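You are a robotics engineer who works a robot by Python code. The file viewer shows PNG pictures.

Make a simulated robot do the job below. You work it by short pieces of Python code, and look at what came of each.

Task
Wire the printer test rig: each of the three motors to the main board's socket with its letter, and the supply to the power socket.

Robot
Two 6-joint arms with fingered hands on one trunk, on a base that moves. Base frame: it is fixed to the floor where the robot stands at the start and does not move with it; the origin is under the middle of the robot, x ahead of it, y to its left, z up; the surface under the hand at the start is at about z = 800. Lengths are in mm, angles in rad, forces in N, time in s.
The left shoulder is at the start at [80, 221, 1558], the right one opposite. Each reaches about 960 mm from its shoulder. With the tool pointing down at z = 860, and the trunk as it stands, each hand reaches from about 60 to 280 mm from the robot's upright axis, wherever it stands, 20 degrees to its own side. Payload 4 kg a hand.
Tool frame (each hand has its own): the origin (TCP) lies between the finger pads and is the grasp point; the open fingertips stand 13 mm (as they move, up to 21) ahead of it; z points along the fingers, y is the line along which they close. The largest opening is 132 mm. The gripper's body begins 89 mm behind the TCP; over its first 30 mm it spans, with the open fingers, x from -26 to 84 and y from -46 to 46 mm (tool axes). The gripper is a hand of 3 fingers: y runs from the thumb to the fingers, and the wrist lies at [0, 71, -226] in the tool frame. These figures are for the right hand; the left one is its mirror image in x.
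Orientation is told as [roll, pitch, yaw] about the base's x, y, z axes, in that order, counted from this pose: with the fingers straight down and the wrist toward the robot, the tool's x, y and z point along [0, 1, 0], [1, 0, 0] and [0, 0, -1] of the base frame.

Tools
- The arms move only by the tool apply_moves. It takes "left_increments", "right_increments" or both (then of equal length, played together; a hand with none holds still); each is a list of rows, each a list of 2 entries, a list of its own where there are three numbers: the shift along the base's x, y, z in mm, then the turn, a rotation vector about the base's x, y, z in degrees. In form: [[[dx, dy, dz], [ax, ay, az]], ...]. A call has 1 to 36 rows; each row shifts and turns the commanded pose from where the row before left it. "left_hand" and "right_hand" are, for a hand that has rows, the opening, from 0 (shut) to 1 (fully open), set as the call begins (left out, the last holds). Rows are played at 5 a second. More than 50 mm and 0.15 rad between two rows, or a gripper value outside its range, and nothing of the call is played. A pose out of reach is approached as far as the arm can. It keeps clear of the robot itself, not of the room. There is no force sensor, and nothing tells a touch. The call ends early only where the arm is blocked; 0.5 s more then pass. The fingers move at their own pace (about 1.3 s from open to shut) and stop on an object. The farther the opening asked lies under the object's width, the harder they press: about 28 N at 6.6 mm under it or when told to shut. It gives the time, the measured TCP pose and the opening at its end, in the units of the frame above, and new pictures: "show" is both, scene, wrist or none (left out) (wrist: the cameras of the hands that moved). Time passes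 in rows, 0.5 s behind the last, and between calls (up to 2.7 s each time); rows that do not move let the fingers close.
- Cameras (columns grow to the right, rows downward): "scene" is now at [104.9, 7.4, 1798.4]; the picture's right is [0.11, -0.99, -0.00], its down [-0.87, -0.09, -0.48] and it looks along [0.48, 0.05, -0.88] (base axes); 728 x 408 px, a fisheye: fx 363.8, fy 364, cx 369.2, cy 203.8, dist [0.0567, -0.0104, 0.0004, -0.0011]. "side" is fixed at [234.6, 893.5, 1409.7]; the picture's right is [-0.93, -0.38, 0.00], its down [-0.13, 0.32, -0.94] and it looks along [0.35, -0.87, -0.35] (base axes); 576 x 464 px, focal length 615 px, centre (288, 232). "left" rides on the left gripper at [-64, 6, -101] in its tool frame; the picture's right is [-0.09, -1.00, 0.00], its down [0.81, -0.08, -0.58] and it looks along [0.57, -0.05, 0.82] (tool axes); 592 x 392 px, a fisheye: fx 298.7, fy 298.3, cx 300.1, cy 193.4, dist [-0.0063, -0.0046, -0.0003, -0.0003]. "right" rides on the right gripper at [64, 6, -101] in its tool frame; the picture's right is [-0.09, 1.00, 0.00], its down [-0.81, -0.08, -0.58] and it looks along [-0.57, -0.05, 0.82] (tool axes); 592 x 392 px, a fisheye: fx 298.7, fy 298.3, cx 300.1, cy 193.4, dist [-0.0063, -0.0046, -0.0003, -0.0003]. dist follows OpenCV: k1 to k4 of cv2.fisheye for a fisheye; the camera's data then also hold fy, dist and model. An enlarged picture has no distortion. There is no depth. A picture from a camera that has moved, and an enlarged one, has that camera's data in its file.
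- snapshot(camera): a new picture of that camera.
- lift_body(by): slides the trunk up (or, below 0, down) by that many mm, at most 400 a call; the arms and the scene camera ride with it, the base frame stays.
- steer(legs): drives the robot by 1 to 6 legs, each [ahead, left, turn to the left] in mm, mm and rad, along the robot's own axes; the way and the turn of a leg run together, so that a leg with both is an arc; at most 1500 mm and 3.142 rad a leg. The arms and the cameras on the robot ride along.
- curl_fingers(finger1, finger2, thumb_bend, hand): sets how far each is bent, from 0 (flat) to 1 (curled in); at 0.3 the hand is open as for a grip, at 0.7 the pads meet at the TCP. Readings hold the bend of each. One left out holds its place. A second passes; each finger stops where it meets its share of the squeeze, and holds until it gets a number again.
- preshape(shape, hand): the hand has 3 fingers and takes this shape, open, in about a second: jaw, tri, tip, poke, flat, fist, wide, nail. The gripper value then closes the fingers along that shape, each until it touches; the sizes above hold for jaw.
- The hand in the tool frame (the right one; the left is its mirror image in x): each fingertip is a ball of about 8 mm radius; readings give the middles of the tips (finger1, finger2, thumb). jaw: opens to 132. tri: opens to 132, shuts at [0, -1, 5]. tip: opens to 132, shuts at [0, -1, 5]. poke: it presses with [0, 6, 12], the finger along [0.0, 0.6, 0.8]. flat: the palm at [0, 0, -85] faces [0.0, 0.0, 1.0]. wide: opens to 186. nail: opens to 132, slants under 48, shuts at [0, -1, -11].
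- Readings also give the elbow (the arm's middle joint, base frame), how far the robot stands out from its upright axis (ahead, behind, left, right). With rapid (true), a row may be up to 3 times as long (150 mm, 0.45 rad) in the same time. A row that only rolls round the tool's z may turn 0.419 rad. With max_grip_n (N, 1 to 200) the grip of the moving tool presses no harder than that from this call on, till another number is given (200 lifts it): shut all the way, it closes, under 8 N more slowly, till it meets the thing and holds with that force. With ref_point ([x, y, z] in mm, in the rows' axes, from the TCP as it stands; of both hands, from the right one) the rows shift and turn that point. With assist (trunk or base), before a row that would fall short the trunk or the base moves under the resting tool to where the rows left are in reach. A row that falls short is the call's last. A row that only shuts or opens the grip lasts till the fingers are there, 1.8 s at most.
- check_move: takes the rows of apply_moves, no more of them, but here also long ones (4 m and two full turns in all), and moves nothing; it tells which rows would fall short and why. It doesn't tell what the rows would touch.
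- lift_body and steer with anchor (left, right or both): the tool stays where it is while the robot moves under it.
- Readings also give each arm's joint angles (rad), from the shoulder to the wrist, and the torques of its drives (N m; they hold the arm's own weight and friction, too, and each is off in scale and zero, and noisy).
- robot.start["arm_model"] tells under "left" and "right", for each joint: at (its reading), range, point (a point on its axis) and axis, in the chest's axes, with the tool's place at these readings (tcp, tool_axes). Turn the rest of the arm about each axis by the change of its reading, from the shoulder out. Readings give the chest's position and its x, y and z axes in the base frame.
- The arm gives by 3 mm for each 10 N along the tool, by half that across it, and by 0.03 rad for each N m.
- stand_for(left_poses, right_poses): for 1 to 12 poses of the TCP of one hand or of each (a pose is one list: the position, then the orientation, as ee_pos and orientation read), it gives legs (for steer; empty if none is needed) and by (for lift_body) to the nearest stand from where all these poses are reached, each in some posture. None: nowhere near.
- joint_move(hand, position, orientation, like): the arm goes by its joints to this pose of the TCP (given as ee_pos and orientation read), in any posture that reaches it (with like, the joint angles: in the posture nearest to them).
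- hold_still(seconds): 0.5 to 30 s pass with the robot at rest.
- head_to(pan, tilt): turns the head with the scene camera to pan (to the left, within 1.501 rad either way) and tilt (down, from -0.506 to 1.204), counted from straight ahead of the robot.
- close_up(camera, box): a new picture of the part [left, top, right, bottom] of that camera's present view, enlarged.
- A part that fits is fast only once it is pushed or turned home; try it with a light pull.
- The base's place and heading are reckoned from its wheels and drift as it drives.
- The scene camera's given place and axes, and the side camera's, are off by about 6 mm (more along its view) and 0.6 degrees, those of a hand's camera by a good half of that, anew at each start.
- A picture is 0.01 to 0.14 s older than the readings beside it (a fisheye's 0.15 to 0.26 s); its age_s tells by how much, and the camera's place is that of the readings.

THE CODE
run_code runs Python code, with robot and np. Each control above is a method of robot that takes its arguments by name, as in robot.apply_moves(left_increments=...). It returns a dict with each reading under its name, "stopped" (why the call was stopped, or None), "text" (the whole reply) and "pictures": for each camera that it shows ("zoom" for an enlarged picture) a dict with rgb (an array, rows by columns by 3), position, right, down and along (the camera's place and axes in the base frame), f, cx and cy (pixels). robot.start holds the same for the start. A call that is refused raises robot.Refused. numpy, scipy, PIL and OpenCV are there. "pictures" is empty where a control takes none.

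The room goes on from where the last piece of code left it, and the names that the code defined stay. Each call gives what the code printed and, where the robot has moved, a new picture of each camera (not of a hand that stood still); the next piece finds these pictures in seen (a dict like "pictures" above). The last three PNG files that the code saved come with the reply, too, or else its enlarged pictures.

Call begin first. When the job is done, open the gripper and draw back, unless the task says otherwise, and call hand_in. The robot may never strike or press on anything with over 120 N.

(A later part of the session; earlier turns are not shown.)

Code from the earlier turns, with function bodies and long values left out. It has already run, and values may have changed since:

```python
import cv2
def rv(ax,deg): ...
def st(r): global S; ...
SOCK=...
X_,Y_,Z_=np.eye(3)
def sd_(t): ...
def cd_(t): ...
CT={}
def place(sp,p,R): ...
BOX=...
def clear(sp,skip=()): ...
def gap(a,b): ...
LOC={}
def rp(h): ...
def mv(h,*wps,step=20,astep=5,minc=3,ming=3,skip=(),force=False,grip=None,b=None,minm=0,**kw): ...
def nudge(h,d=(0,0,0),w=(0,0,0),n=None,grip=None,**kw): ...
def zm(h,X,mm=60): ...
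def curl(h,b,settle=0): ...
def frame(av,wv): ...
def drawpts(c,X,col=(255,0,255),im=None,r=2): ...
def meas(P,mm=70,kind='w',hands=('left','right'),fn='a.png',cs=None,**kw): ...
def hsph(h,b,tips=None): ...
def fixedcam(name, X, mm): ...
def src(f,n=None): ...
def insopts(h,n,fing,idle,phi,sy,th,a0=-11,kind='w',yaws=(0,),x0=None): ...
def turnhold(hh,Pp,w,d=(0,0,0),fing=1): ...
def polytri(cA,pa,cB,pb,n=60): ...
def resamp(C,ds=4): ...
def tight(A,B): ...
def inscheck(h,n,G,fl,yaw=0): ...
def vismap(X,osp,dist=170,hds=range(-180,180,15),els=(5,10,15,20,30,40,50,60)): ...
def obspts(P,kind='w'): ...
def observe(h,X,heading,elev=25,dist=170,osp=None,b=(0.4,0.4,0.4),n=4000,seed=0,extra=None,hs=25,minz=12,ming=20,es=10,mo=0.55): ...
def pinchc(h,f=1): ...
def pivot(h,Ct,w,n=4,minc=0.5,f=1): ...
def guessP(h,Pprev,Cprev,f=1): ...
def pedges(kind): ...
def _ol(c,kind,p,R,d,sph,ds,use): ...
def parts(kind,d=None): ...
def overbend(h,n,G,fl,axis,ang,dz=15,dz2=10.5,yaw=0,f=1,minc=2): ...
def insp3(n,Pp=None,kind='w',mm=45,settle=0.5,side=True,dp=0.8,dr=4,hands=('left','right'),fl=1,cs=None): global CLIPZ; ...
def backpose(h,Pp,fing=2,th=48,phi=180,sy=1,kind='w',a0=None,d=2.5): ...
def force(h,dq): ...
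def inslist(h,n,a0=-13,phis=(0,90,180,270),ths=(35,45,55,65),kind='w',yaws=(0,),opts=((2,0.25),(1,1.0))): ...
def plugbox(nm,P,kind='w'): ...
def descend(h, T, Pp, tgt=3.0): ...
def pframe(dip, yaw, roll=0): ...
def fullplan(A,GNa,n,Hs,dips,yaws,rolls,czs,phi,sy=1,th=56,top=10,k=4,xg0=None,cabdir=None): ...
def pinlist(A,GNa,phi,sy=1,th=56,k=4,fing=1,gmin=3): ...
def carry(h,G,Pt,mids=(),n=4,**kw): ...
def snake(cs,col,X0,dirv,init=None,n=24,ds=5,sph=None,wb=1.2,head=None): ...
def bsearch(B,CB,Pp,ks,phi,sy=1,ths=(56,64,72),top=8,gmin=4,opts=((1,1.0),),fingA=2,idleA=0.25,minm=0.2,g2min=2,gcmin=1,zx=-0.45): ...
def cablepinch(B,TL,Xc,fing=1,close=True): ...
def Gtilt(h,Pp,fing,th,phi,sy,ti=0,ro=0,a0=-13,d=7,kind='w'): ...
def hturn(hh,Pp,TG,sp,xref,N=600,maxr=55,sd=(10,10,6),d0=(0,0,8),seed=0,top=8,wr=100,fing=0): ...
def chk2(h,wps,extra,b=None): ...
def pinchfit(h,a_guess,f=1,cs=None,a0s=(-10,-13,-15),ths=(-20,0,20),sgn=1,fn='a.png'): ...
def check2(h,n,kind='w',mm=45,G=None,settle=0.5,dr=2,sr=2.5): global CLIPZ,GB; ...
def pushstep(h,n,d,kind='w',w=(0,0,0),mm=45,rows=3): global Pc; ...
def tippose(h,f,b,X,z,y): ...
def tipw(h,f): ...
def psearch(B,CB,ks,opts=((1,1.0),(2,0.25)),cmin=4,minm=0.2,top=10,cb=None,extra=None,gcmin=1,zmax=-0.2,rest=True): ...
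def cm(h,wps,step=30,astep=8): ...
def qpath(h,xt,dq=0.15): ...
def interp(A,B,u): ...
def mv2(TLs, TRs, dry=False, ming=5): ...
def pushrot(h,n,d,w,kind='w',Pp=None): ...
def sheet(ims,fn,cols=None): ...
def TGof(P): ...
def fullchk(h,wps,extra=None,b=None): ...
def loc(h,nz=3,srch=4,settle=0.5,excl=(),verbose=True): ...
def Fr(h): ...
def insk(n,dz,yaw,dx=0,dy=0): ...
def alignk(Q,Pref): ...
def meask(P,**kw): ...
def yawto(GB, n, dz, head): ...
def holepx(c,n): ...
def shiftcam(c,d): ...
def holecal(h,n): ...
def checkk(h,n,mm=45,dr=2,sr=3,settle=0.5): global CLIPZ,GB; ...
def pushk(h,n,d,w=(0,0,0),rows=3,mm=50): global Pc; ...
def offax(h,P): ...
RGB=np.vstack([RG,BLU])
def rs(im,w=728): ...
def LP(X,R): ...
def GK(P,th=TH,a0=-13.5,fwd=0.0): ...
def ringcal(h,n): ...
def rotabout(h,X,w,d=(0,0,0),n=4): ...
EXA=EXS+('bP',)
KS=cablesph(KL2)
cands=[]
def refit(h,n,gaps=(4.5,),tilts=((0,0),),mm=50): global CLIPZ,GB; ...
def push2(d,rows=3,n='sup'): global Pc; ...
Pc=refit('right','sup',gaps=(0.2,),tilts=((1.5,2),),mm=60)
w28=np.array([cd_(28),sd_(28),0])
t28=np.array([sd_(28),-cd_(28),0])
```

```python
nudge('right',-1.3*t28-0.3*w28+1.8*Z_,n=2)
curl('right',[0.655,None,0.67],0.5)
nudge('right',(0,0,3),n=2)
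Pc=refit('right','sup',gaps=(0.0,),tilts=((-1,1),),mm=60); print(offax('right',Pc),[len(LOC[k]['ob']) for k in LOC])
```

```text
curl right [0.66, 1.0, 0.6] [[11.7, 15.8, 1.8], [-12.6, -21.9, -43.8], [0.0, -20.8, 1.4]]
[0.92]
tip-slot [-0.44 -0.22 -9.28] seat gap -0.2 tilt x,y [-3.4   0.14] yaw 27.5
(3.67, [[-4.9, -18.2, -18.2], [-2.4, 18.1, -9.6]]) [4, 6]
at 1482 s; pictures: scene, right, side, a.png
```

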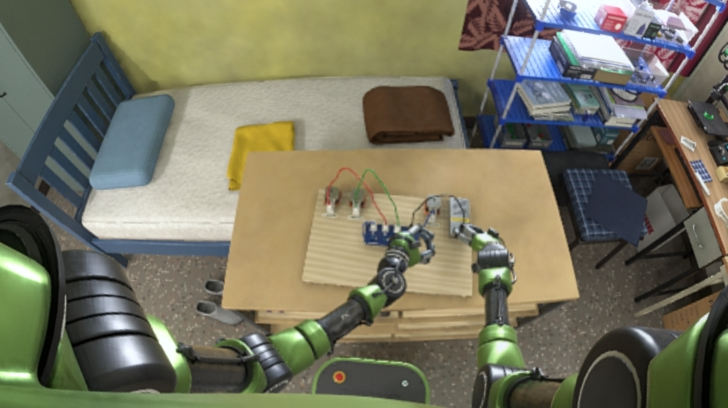

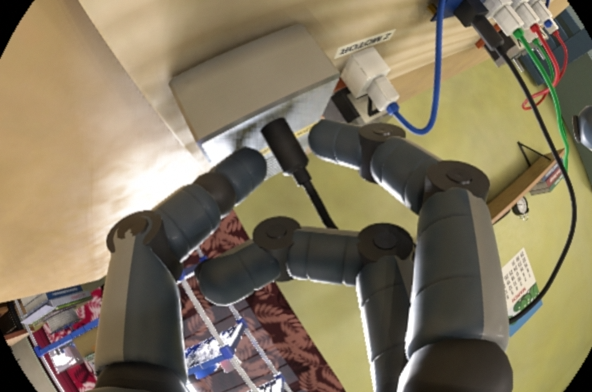

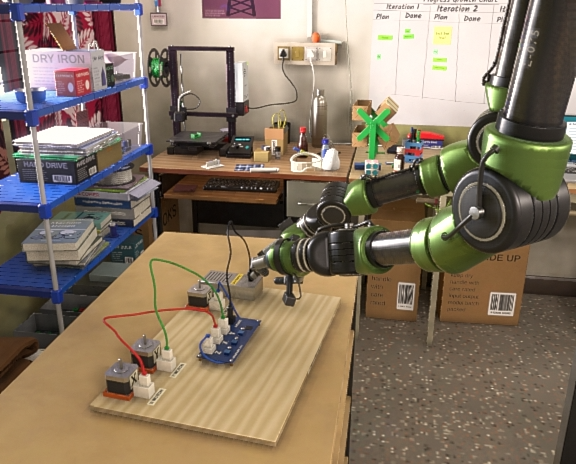

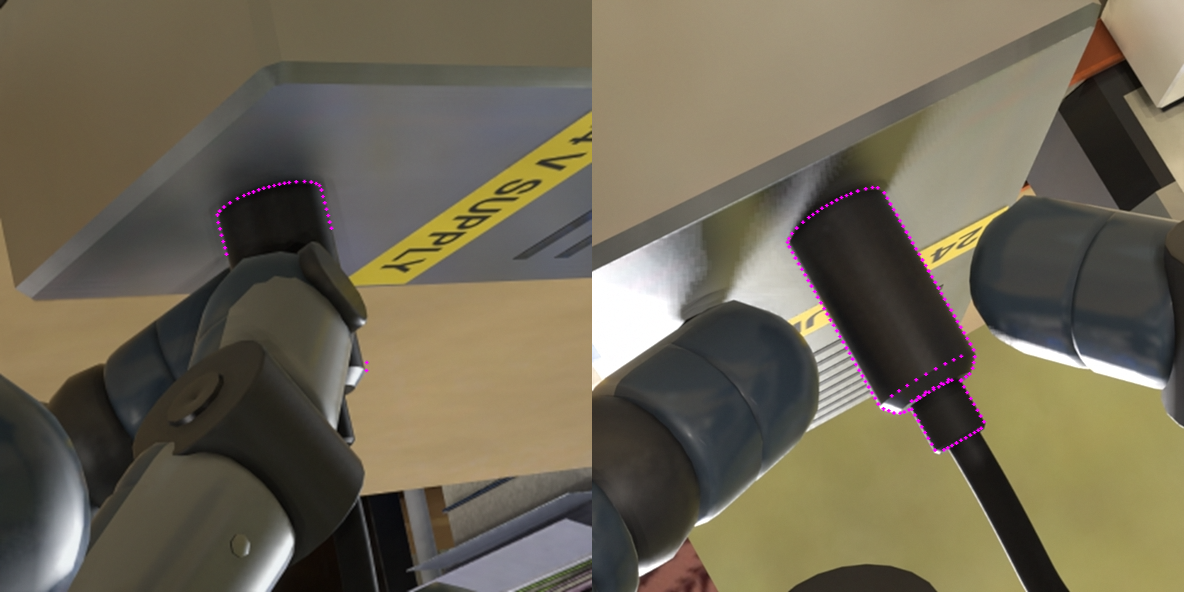

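```python
p,R=rp('right'); mv('right',(p-R[:,2]*8+Z_*3,R),(p-R[:,2]*30+Z_*3,R),step=6,skip=('plugsup','relsup'),minc=0)
QS3=insp3('sup',Pp=(SOCK['sup'],frame(-Z_,w28)),kind='k',side=False); print([len(LOC[k]['ob']) for k in LOC],S['right_bend'])
```

```text
mv right margin 0.922 clear (6.5, 'sup') gap 61.7 err [ 0.05  0.29 -0.68] 0.2
multifit [np.float32(0.94), np.float32(0.93), np.float32(0.93), np.float32(0.93), np.float32(0.93), np.float32(0.93)] p [   9.23 -223.27  843.94] w [0.788, 0.616, -0.019] a [-0.034, 0.012, -0.999] spread [0. 0. 0.]
tip-slot [-0.06  0.01 -9.13] seat gap -0.03 tilt x,y [-1.92  0.66] yaw 38.0
[4, 6] [0.65, 1.0, 0.67]
at 1484 s; pictures: scene, right, side, a.png
```

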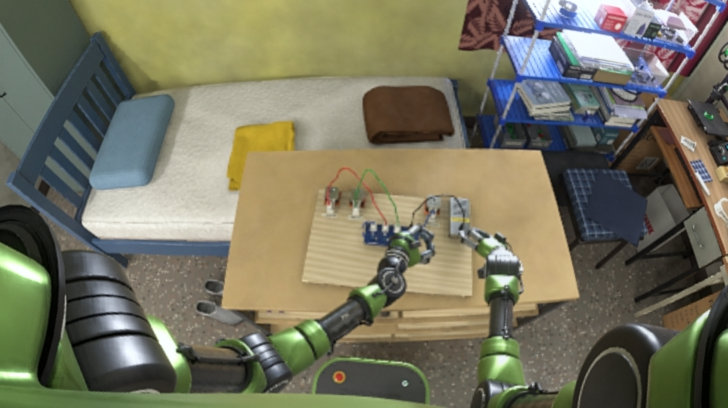

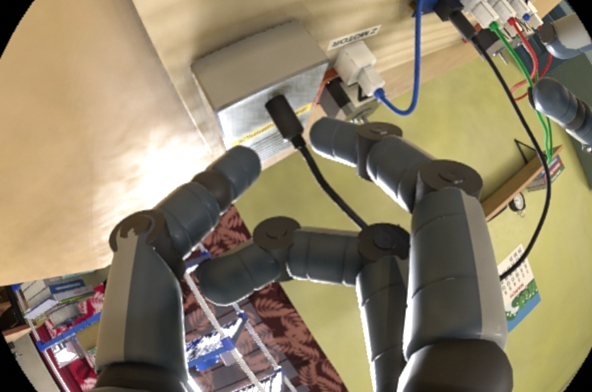

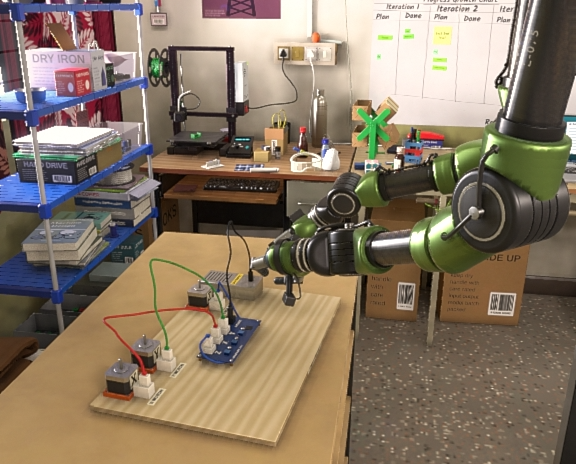

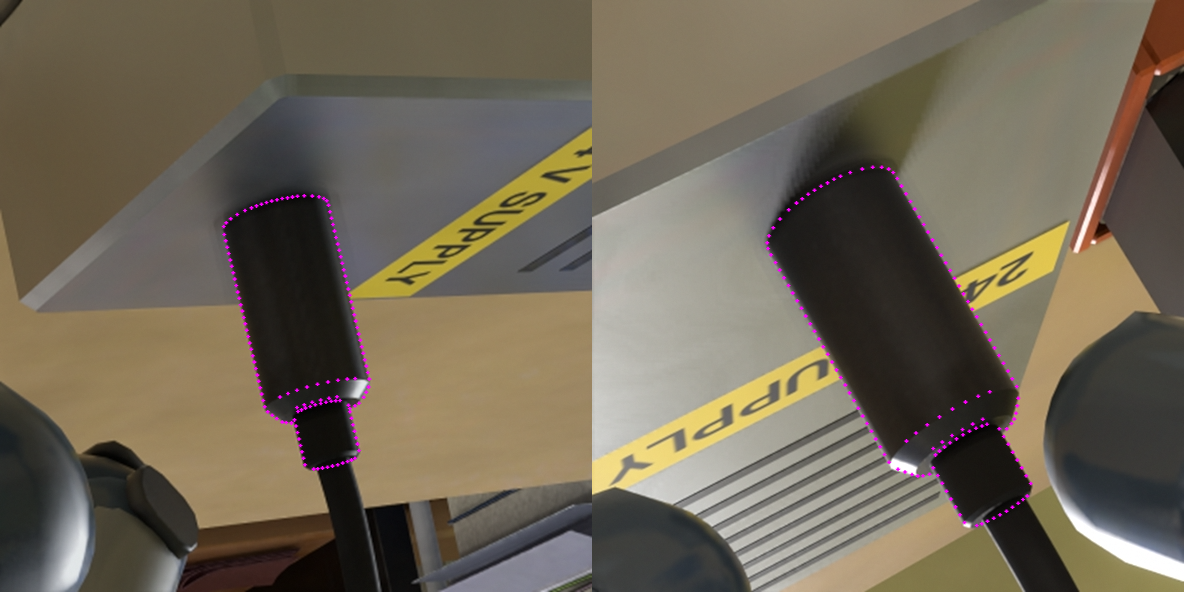

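```python
Qz=insp3('mZ',fl=-1,side=True,settle=0); i1=meas.ims
sheet([cv2.resize(i,(592,592)) for i in i1],'a.png',3)
```

```text
side off [2.38 2.86 0.  ] 8 [0.36 0.32 0.  ]
multifit [np.float32(0.8), np.float32(0.8), np.float32(0.8), np.float32(0.8), np.float32(0.8), np.float32(0.8)] p [  51.67 -139.93  832.11] w [1.0, 0.006, 0.01] a [0.01, 0.0, -1.0] spread [0.01 0.   0.03]
tip-slot [-0.29  0.12 -6.88] seat gap 0.02 tilt x,y [0.59 0.03] yaw 0.4
at 1484 s; pictures: a.png
```

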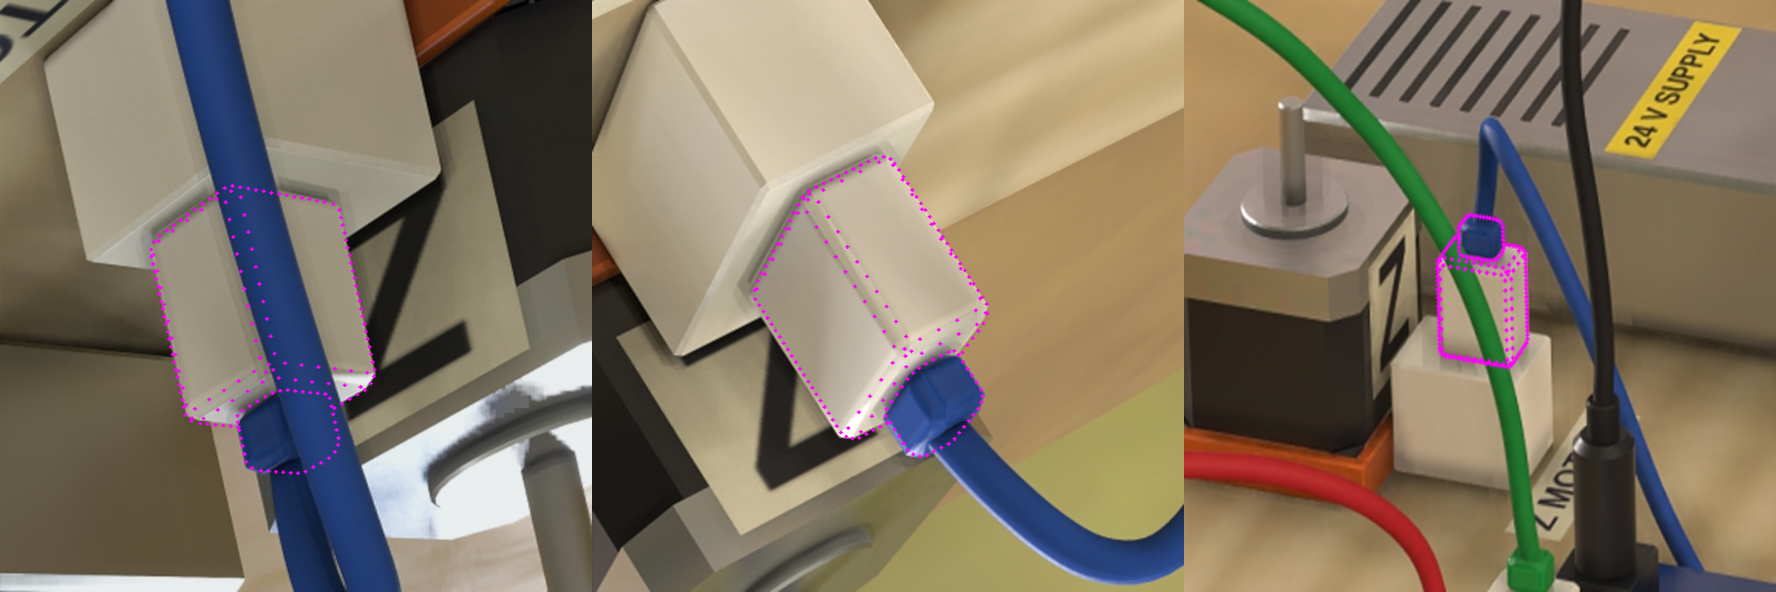

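```python
p,R=rp('right'); wq=[(p-R[:,2]*35+Z_*10,R),(np.array([-60,-330,975.]),rv(Z_,-15)@R)]
r_=fullchk('right',wq,np.vstack([RGB,KS])); cm('right',wq)
if r_[0]>0.2 and r_[1]>-0.33 and r_[4]>10: mv('right',*wq,step=15)
Rv=cands[0][1]
p,R=rp('left'); Rt=rv(Z_,25)@Rv
wl=[(p+[-20,50,5],R),(np.array([-85,30,915.]),interp((p,R),(p,Rt),0.6)[1]),(np.array([-55,120,910.]),Rt)]
r_=fullchk('left',wl,np.vstack([RGB,KS])); cm('left',wl); print(Rt[:,2],wl[-1][0]+Rt@CT['left'])
```

```text
full right margin 0.79 sh -0.28 clear (22.1, 'plugsup') gap arms 72.2 gap extra 25.0 [ 0.35 -0.28  1.77 -0.26 -0.76 -1.23]
6 every row is in reach
right fingertips at the last pose, as now bent (base frame): [[709.0, -295.0, 972.0], [689.0, -352.0, 999.0], [721.0, -332.0, 962.0]]
mv right margin 0.791 clear (22.1, 'plugsup') gap 72.2 err [-1.38 -0.9   0.69] 0.5
full left margin 0.89 sh -0.26 clear (60.8, 'loopZ2') gap arms 173.7 gap extra 41.8 [-0.28 -0.25  1.4  -1.81 -0.48 -0.25]
10 every row is in reach
left fingertips at the last pose, as now bent (base frame): [[661.0, 126.0, 892.0], [651.0, 157.0, 948.0], [680.0, 143.0, 910.0]]
[ 0.73 -0.37 -0.58] [-154.98  190.18  919.15]
at 1487 s; pictures: scene, right, side
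```

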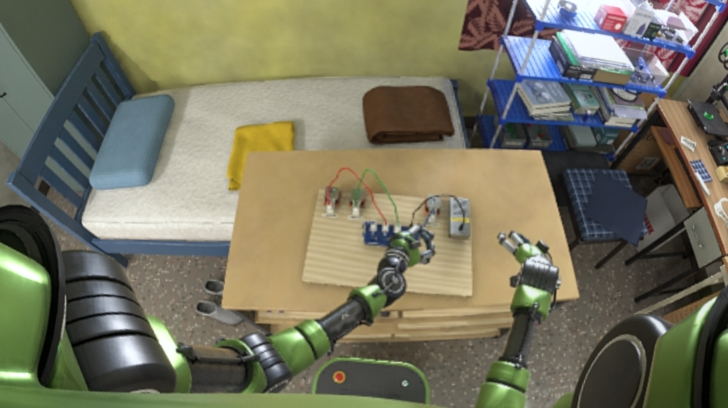

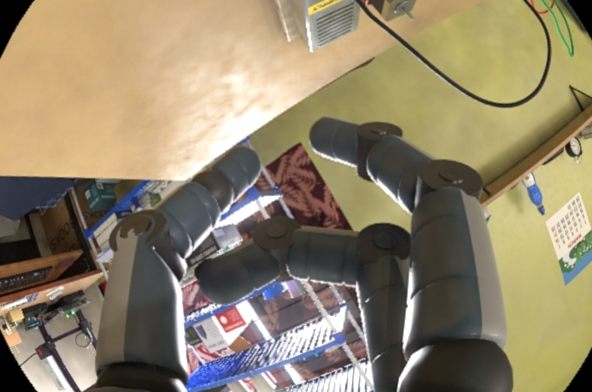

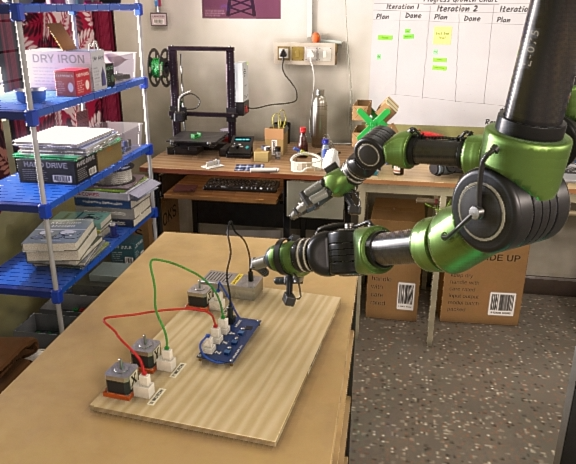

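```python
wl[-1]=(np.array([-45,105,905.]),Rt)
mv('left',*wl,step=18,astep=5)
IM=[]
for n in ('mX','mY','bZ'):
    Qn=insp3(n,fl=-1,hands=('left',),side=True,settle=0.5 if n=='mX' else 0); IM+=meas.ims
sheet([cv2.resize(i,(480,480)) for i in IM],'a.png',4)
```

```text
mv left margin 0.896 clear (51.1, 'loopZ2') gap 173.7 err [ 0.49  0.35 -3.01] 0.2
side off [1.49 3.28 0.  ] 6 [0.24 0.3  0.  ]
multifit [np.float32(0.78), np.float32(0.78), np.float32(0.78), np.float32(0.78), np.float32(0.78), np.float32(0.78)] p [ 51.68 175.02 832.35] w [1.0, -0.028, 0.014] a [0.013, -0.018, -1.0] spread [0.02 0.   0.01]
tip-slot [-0.25  0.08 -6.61] seat gap 0.28 tilt x,y [ 0.77 -1.04] yaw -1.6
side off [1.63 3.25 0.  ] 6 [0.25 0.34 0.  ]
multifit [np.float32(0.8), np.float32(0.8), np.float32(0.8), np.float32(0.8), np.float32(0.8), np.float32(0.8)] p [ 51.76  94.94 832.38] w [1.0, -0.003, 0.028] a [0.028, -0.024, -0.999] spread [0.01 0.02 0.04]
tip-slot [-0.03 -0.12 -6.61] seat gap 0.28 tilt x,y [ 1.59 -1.35] yaw -0.2
side off [1.87 2.93 0.  ] 7 [0.46 0.31 0.  ]
multifit [np.float32(0.69), np.float32(0.69), np.float32(0.69), np.float32(0.69), np.float32(0.69), np.float32(0.69)] p [ -0.17  36.29 831.81] w [1.0, -0.001, -0.008] a [-0.008, 0.005, -1.0] spread [0.01 0.02 0.  ]
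tip-slot [-0.25  0.35 -7.14] seat gap -0.24 tilt x,y [-0.45  0.28] yaw -0.0
sheet scaled 0.938
at 1491 s; pictures: scene, left, side, a.png
```

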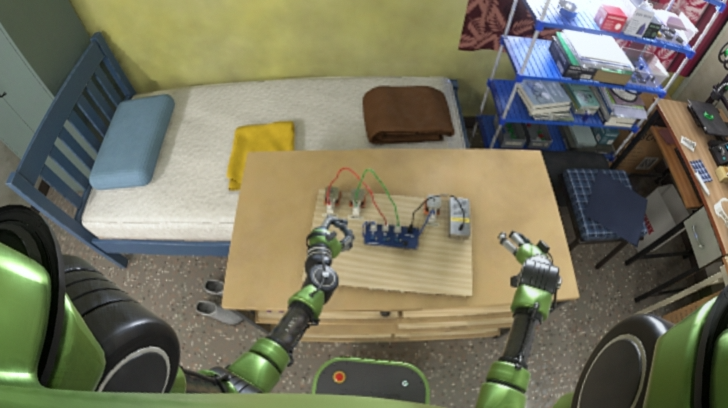

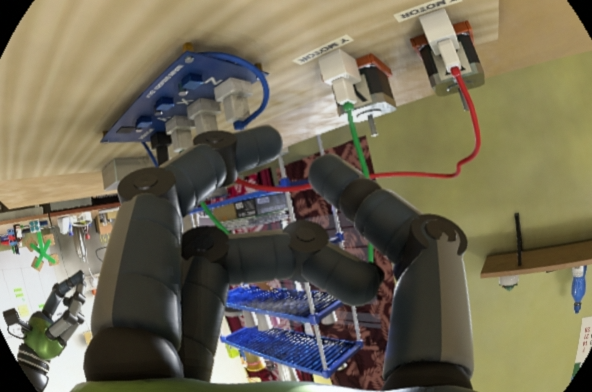

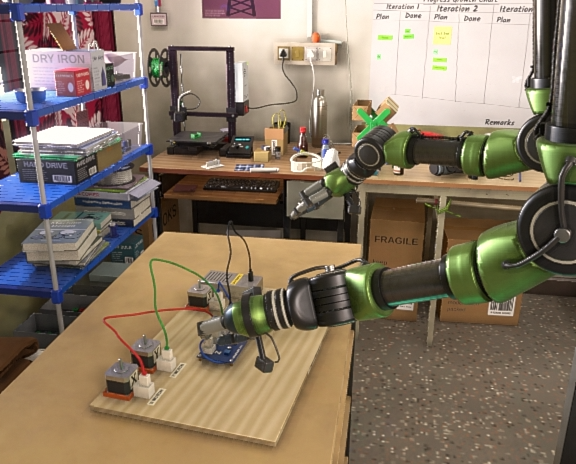

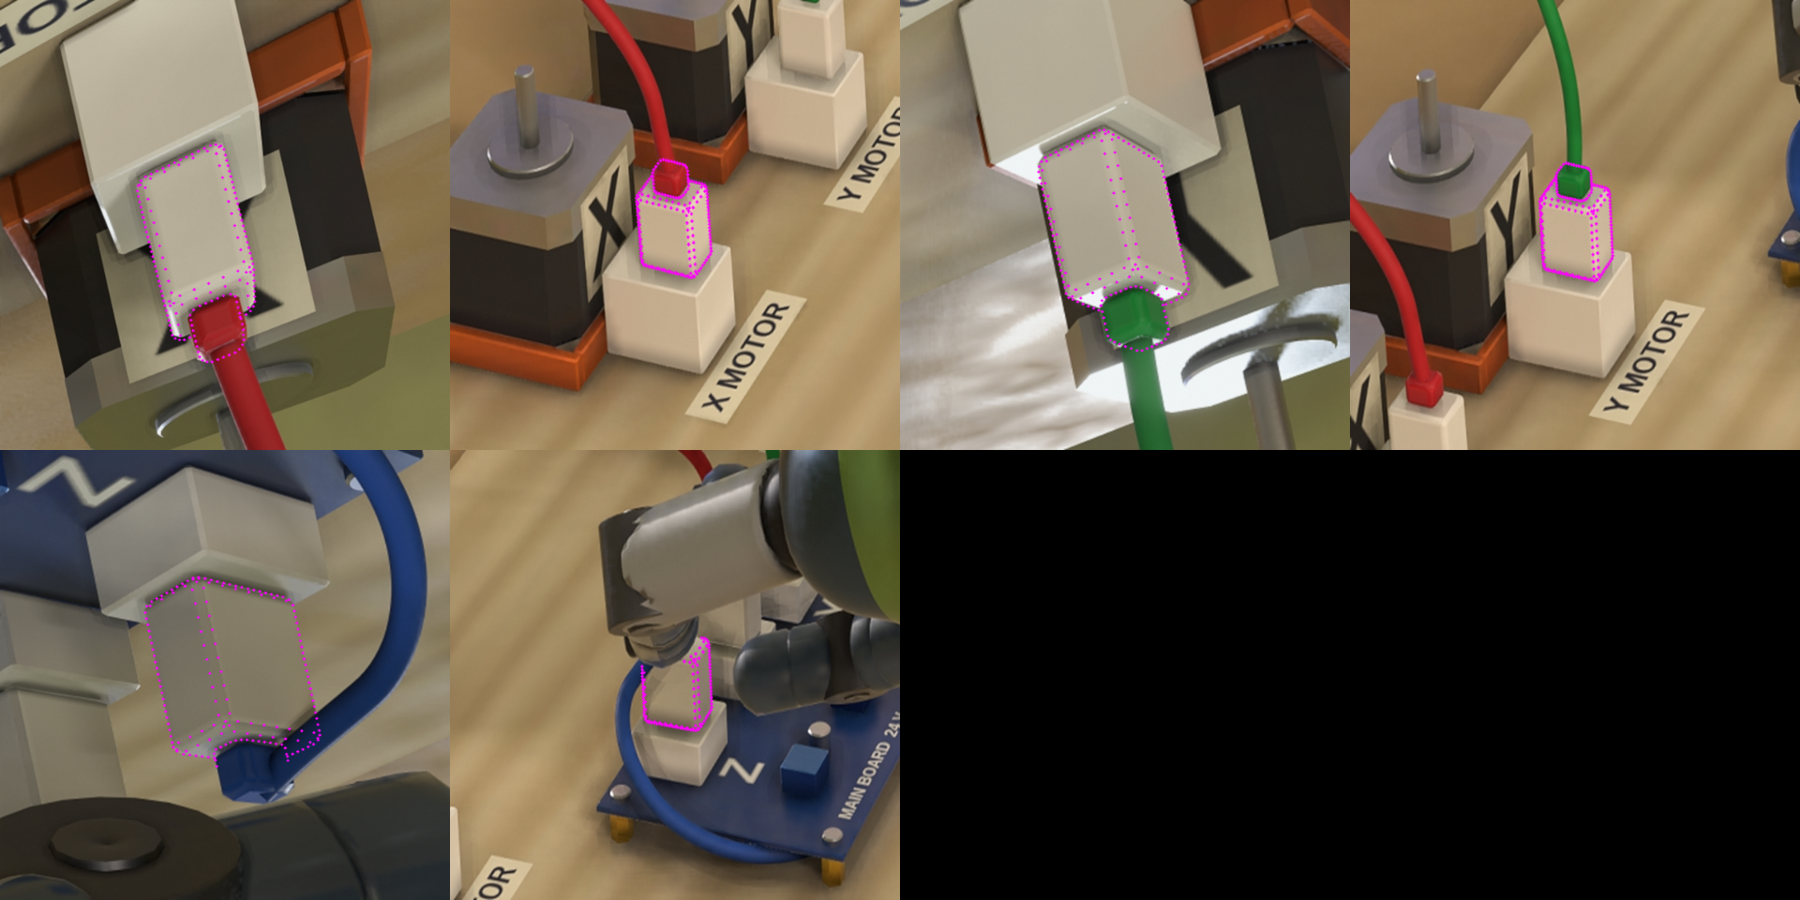

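```python
print(BOX['mX'],BOX['mY'],BOX['bZ'])
loc('left',settle=0,excl=EXA)
IM=[];RAW=[]
for n in ('mX','mY','bZ'):
    b=BOX[n]; u=np.linspace(0,1,14); z=SOCK[n][2]
    E=np.array([(b[0]+(b[1]-b[0])*t,y,z) for t in u for y in (b[2],b[3])]+[(x,b[2]+(b[3]-b[2])*t,z) for t in u for x in (b[0],b[1])],float)
    c=zm('left',SOCK[n]+[0,0,2],34); RAW.append(c['rgb'].copy()); IM.append(drawpts(c,E,(0,255,0),None,1))
sheet(IM+RAW,'a.png',3)
```

```text
(41.7, 70, np.float64(165.41340905508878), np.float64(184.2134090550888), 812, 832.1) (41.7, 70, np.float64(85.50551557802841), np.float64(104.30551557802842), 812, 832.1) (-10.5, 10.5, np.float64(26.675595997130966), np.float64(45.275595997130964), 820, 832.1)
loc left [-43.15 105.11 902.47] off [1.23 0.88 0.72] n 13
at 1491 s; pictures: a.png
```

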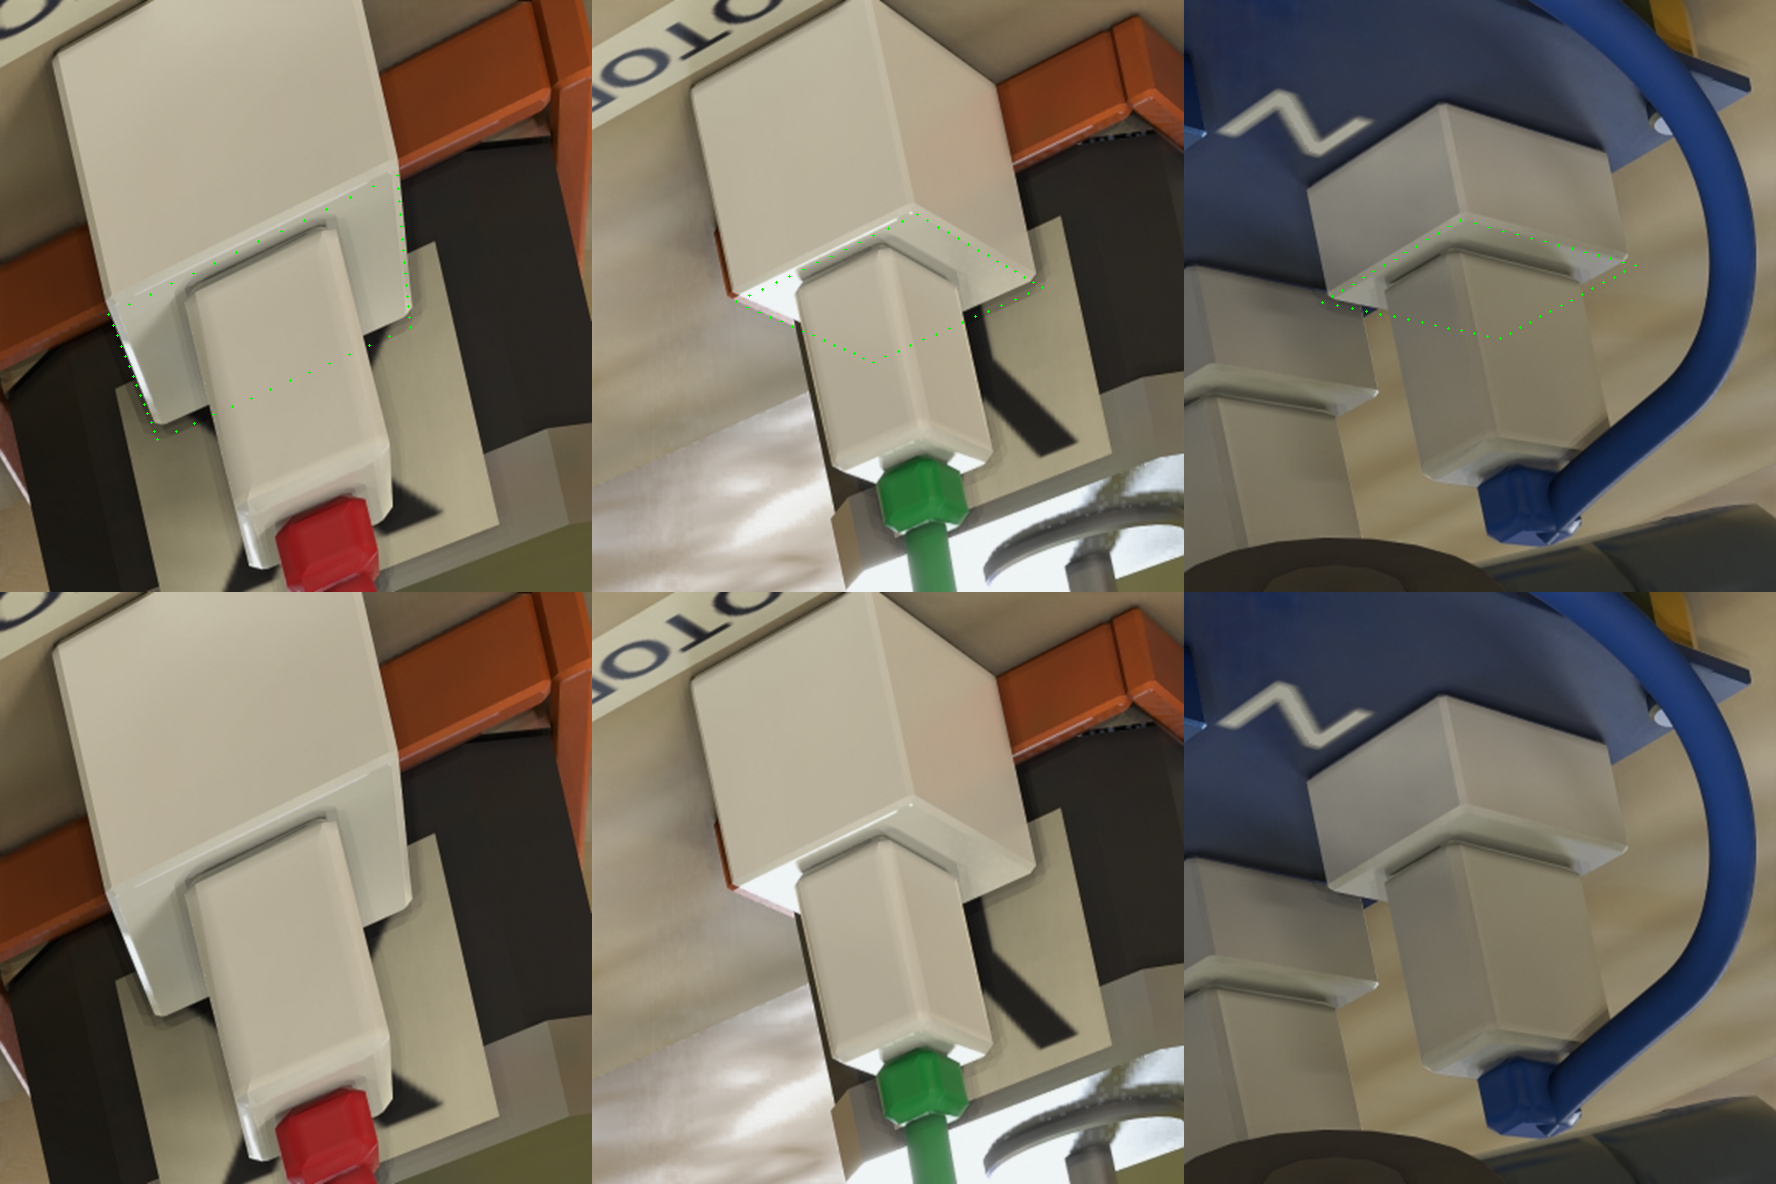

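```python
p,R=rp('left')
best=None
for tgt in ([-80,230,990],[-90,200,1000],[-70,260,1000],[-100,180,990]):
  for ry in (0,15):
    Rn=rv(Y_,ry)@R; wl=[(p+[-25,15,20],R),(np.array(tgt,float),Rn)]; r_=fullchk('left',wl,np.vstack([RGB,KS]))
    ge=gap(place(hsph('left',[0.3,0.3,0.3]),*wl[-1]),RGB)
    if r_[0]>0.2 and r_[1]>-0.32 and r_[4]>20 and (best is None or ge>best[0]): best=(ge,wl)
print(best[0],best[1][-1][0]); cm('left',best[1])
print(gap(place(hsph('right',[0.3,0.3,0.3]),*rp('right')),np.vstack([KS,RGB])),clear(place(hsph('right',[0.3,0.3,0.3]),*rp('right'))))
```

```text
full left margin 0.63 sh -0.41 clear (59.5, 'loopZ2') gap arms 359.6 gap extra 87.0 [ 0.21 -0.41  1.77  0.15 -0.06 -2.37]
full left margin 0.69 sh -0.36 clear (59.5, 'loopZ2') gap arms 359.6 gap extra 87.0 [ 0.18 -0.35  1.88 -0.09 -0.48 -2.19]
full left margin 0.7 sh -0.45 clear (59.5, 'loopZ2') gap arms 359.6 gap extra 87.0 [ 0.08 -0.45  1.83 -1.03 -0.14 -1.16]
full left margin 0.63 sh -0.39 clear (59.5, 'loopZ2') gap arms 359.6 gap extra 87.0 [ 0.06 -0.39  1.94 -0.29 -0.52 -1.95]
full left margin -0.27 sh -0.38 clear (59.5, 'loopZ2') gap arms 359.6 gap extra 87.0 [ 0.33 -0.37  1.78  0.85 -0.16 -3.  ]
full left margin 0.6 sh -0.35 clear (59.5, 'loopZ2') gap arms 359.6 gap extra 87.0 [ 0.29 -0.31  1.88  0.1  -0.52 -2.4 ]
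full left margin 0.68 sh -0.47 clear (59.5, 'loopZ2') gap arms 359.6 gap extra 87.0 [-0.03 -0.47  1.81 -1.39 -0.23 -0.78]
full left margin 0.64 sh -0.41 clear (59.5, 'loopZ2') gap arms 359.6 gap extra 87.0 [-0.02 -0.41  1.92 -0.45 -0.52 -1.76]
Traceback (most recent call last):
  File "code548", line 8, in <module>
    print(best[0],best[1][-1][0]); cm('left',best[1])
          ~~~~^^^
TypeError: 'NoneType' object is not subscriptable
at 1491 s; pictures: none, as the robot has not moved
```

```python
best=None
for tgt in ([-60,280,1000],[-50,300,1010],[-55,250,1020],[-40,320,1000]):
  for ry in (20,30):
    Rn=rv(Y_,ry)@R; wl=[(p+[-15,20,22],rv(Y_,8)@R),(np.array(tgt,float),Rn)]; r_=fullchk('left',wl,np.vstack([RGB,KS]))
    ge=gap(place(hsph('left',[0.3,0.3,0.3]),*wl[-1]),RGB)
    if r_[0]>0.2 and r_[1]>-0.31 and r_[4]>20 and (best is None or ge>best[0]): best=(ge,wl)
print(best[0],best[1][-1][0]); cm('left',best[1])
print(gap(place(hsph('right',[0.3,0.3,0.3]),*rp('right')),np.vstack([KS,RGB])),clear(place(hsph('right',[0.3,0.3,0.3]),*rp('right'))))
```

```text
full left margin 0.55 sh -0.3 clear (60.4, 'loopZ2') gap arms 358.6 gap extra 84.4 [ 0.33 -0.23  1.86  0.12 -0.67 -2.45]
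full left margin 0.61 sh -0.28 clear (60.4, 'loopZ2') gap arms 358.6 gap extra 84.4 [ 0.3  -0.15  1.85  0.01 -0.91 -2.39]
full left margin 0.48 sh -0.29 clear (60.4, 'loopZ2') gap arms 358.6 gap extra 84.4 [ 0.38 -0.19  1.85  0.17 -0.71 -2.52]
full left margin 0.56 sh -0.28 clear (60.4, 'loopZ2') gap arms 358.6 gap extra 84.4 [ 0.34 -0.11  1.84  0.06 -0.94 -2.45]
full left margin 0.64 sh -0.3 clear (60.4, 'loopZ2') gap arms 358.6 gap extra 84.4 [ 0.22 -0.24  1.92 -0.02 -0.72 -2.28]
full left margin 0.65 sh -0.28 clear (60.4, 'loopZ2') gap arms 358.6 gap extra 84.4 [ 0.2  -0.16  1.92 -0.07 -0.97 -2.28]
full left margin 0.41 sh -0.28 clear (60.4, 'loopZ2') gap arms 358.6 gap extra 84.4 [ 0.42 -0.14  1.78  0.24 -0.69 -2.6 ]
full left margin 0.5 sh -0.28 clear (60.4, 'loopZ2') gap arms 358.6 gap extra 84.4 [ 0.39 -0.07  1.77  0.1  -0.91 -2.5 ]
195.9517212936008 [ -50.  300. 1010.]
9 every row is in reach
left fingertips at the last pose, as now bent (base frame): [[638.0, 304.0, 1001.0], [657.0, 339.0, 1053.0], [662.0, 323.0, 1006.0]]
98.45939241805084 (130.6, 'relsup')
at 1491 s; pictures: scene, side
```

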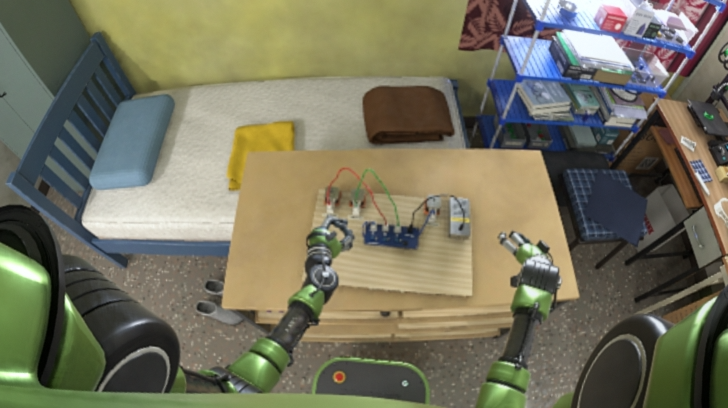

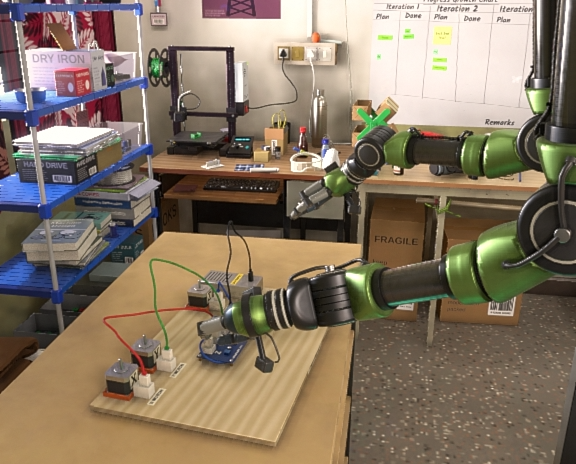

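```python
mv('left',*best[1],step=18,astep=5)
for h in ('left','right'): st(robot.preshape(shape='jaw',hand=h))
p,R=rp('right'); wq=[(p+[0,-35,40],rv(Y_,10)@R)]; r_=fullchk('right',wq,np.vstack([RGB,KS]))
if r_[0]>0.2 and r_[1]>-0.31: mv('right',*wq,step=15)
st(robot.hold_still(seconds=8)); print(S['left_bend'],S['right_bend'])
Xw=np.array([30,-20,870.])
ims=[fixedcam('scene',Xw,540)['rgb'],fixedcam('side',Xw,400)['rgb'],fixedcam('side',(10,-40,850),130)['rgb'],fixedcam('side',(20,-190,860),130)['rgb']]
sheet([rs(i,728) for i in ims],'a.png',2)
```

```text
mv left margin 0.557 clear (60.4, 'loopZ2') gap 358.6 err [-0.66 -0.13 -0.11] 0.3
full right margin 0.67 sh -0.26 clear (136.0, 'relsup') gap arms 493.2 gap extra 107.3 [ 0.42 -0.18  1.9  -0.2  -1.11 -1.44]
mv right margin 0.67 clear (136.0, 'relsup') gap 493.2 err [-0.11  0.09  0.7 ] 0.6
[0.3, 0.3, 0.27] [0.3, 0.3, 0.3]
scene off [ 8.64 -3.34  0.  ] 8 [0.95 0.53 0.  ]
side off [2.09 2.75 0.  ] 9 [0.41 0.34 0.  ]
side off [2.15 2.72 0.  ] 9 [0.4  0.34 0.  ]
side off [2.61 2.99 0.  ] 7 [0.32 0.29 0.  ]
at 1506 s; pictures: scene, right, left, side, a.png
```

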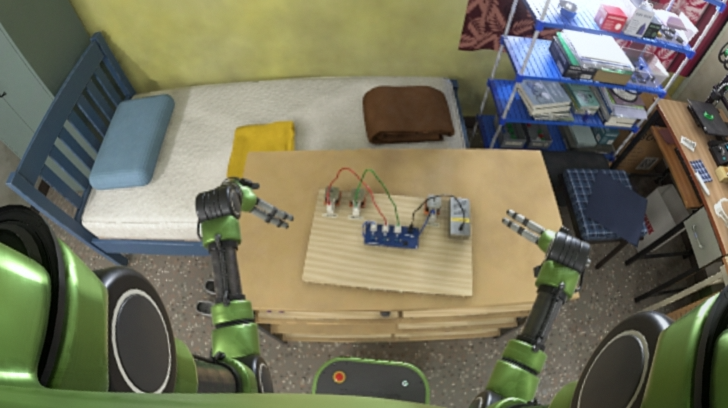

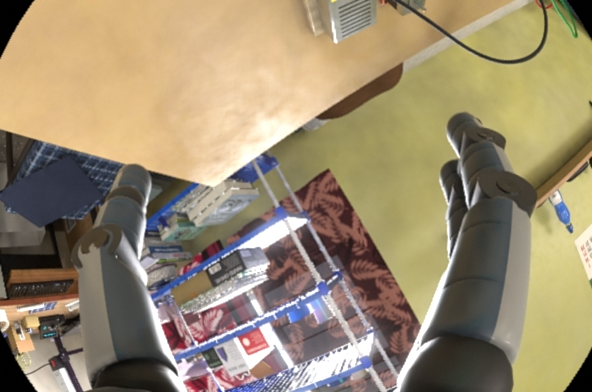

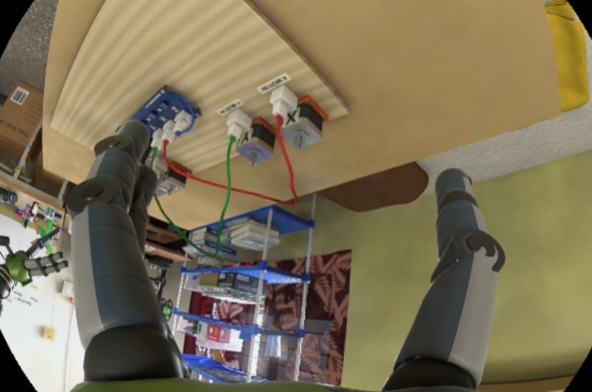

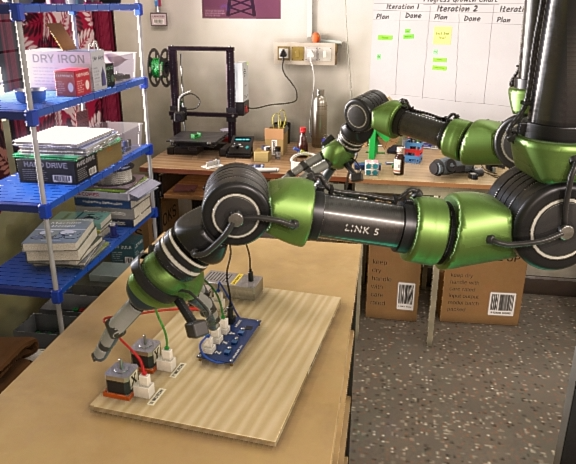

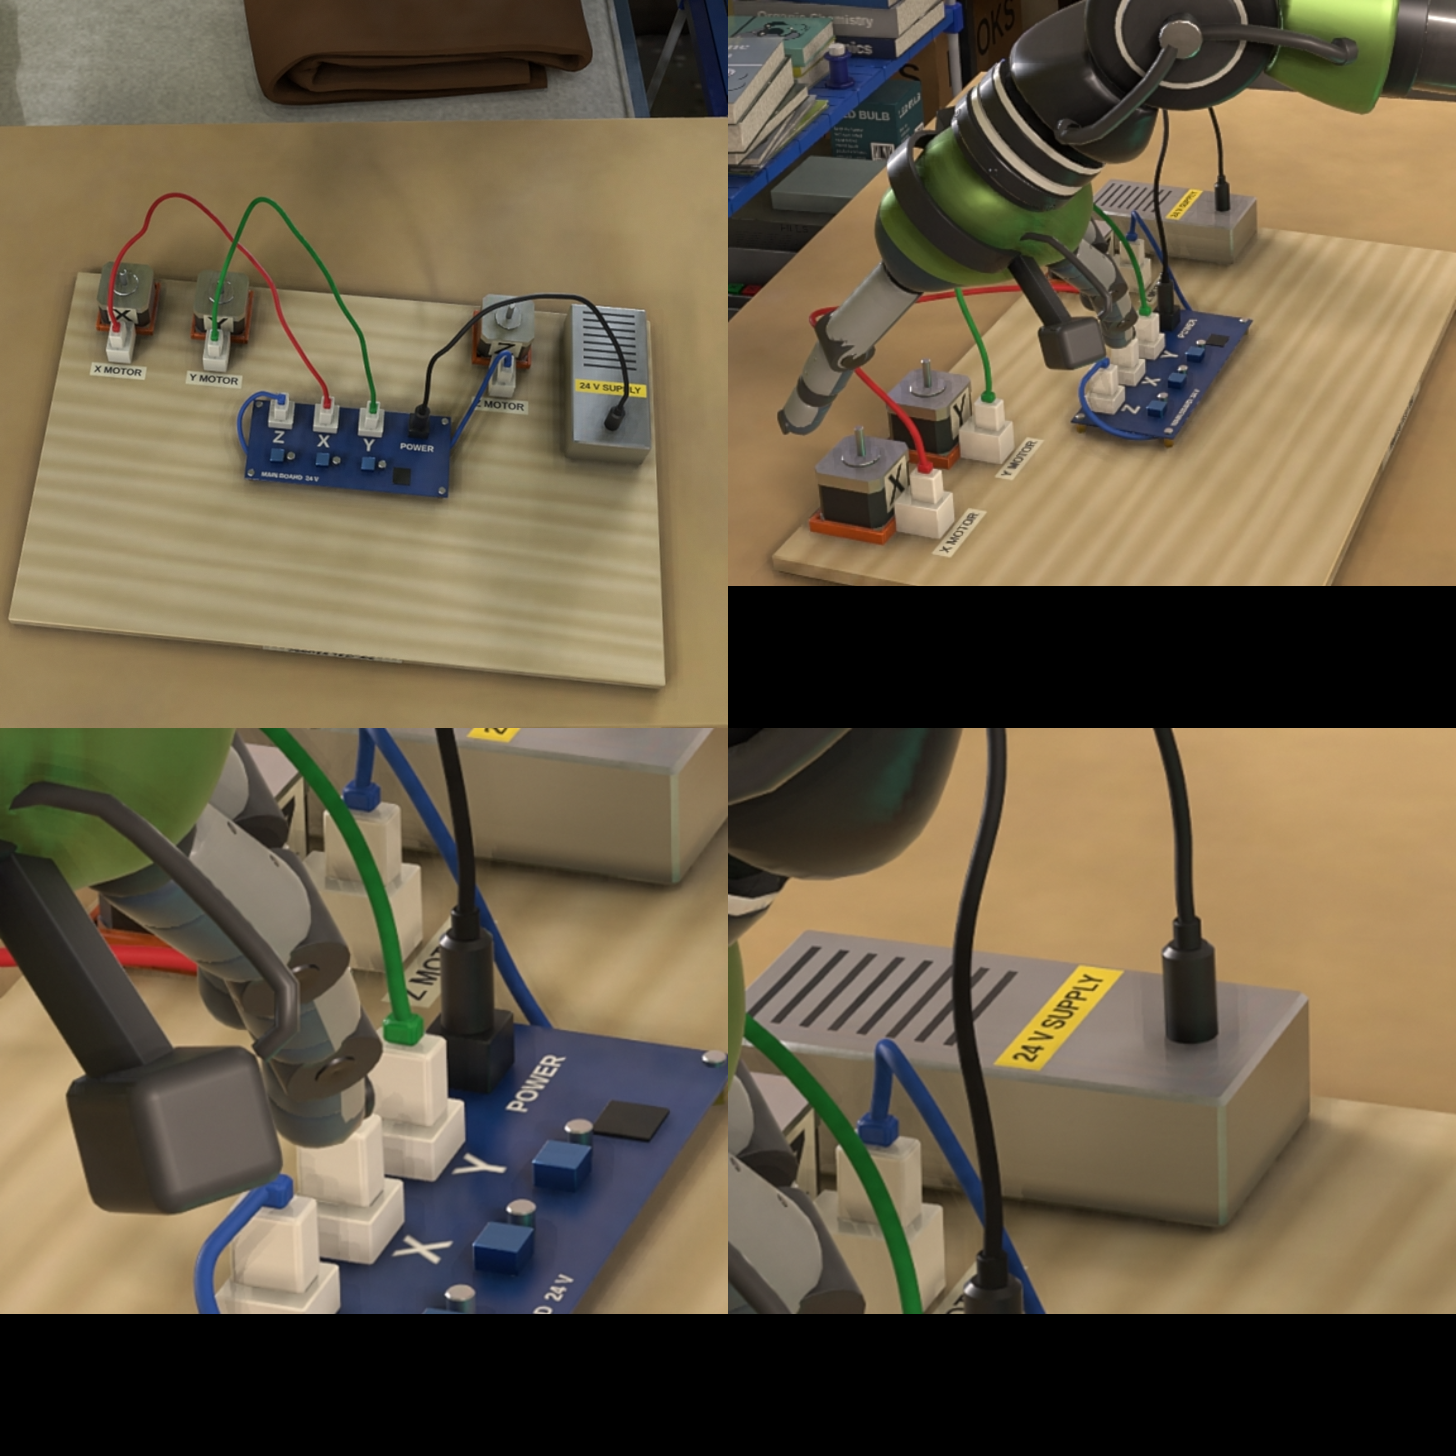

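Request:
hand_in()

```text
Handed in.
```

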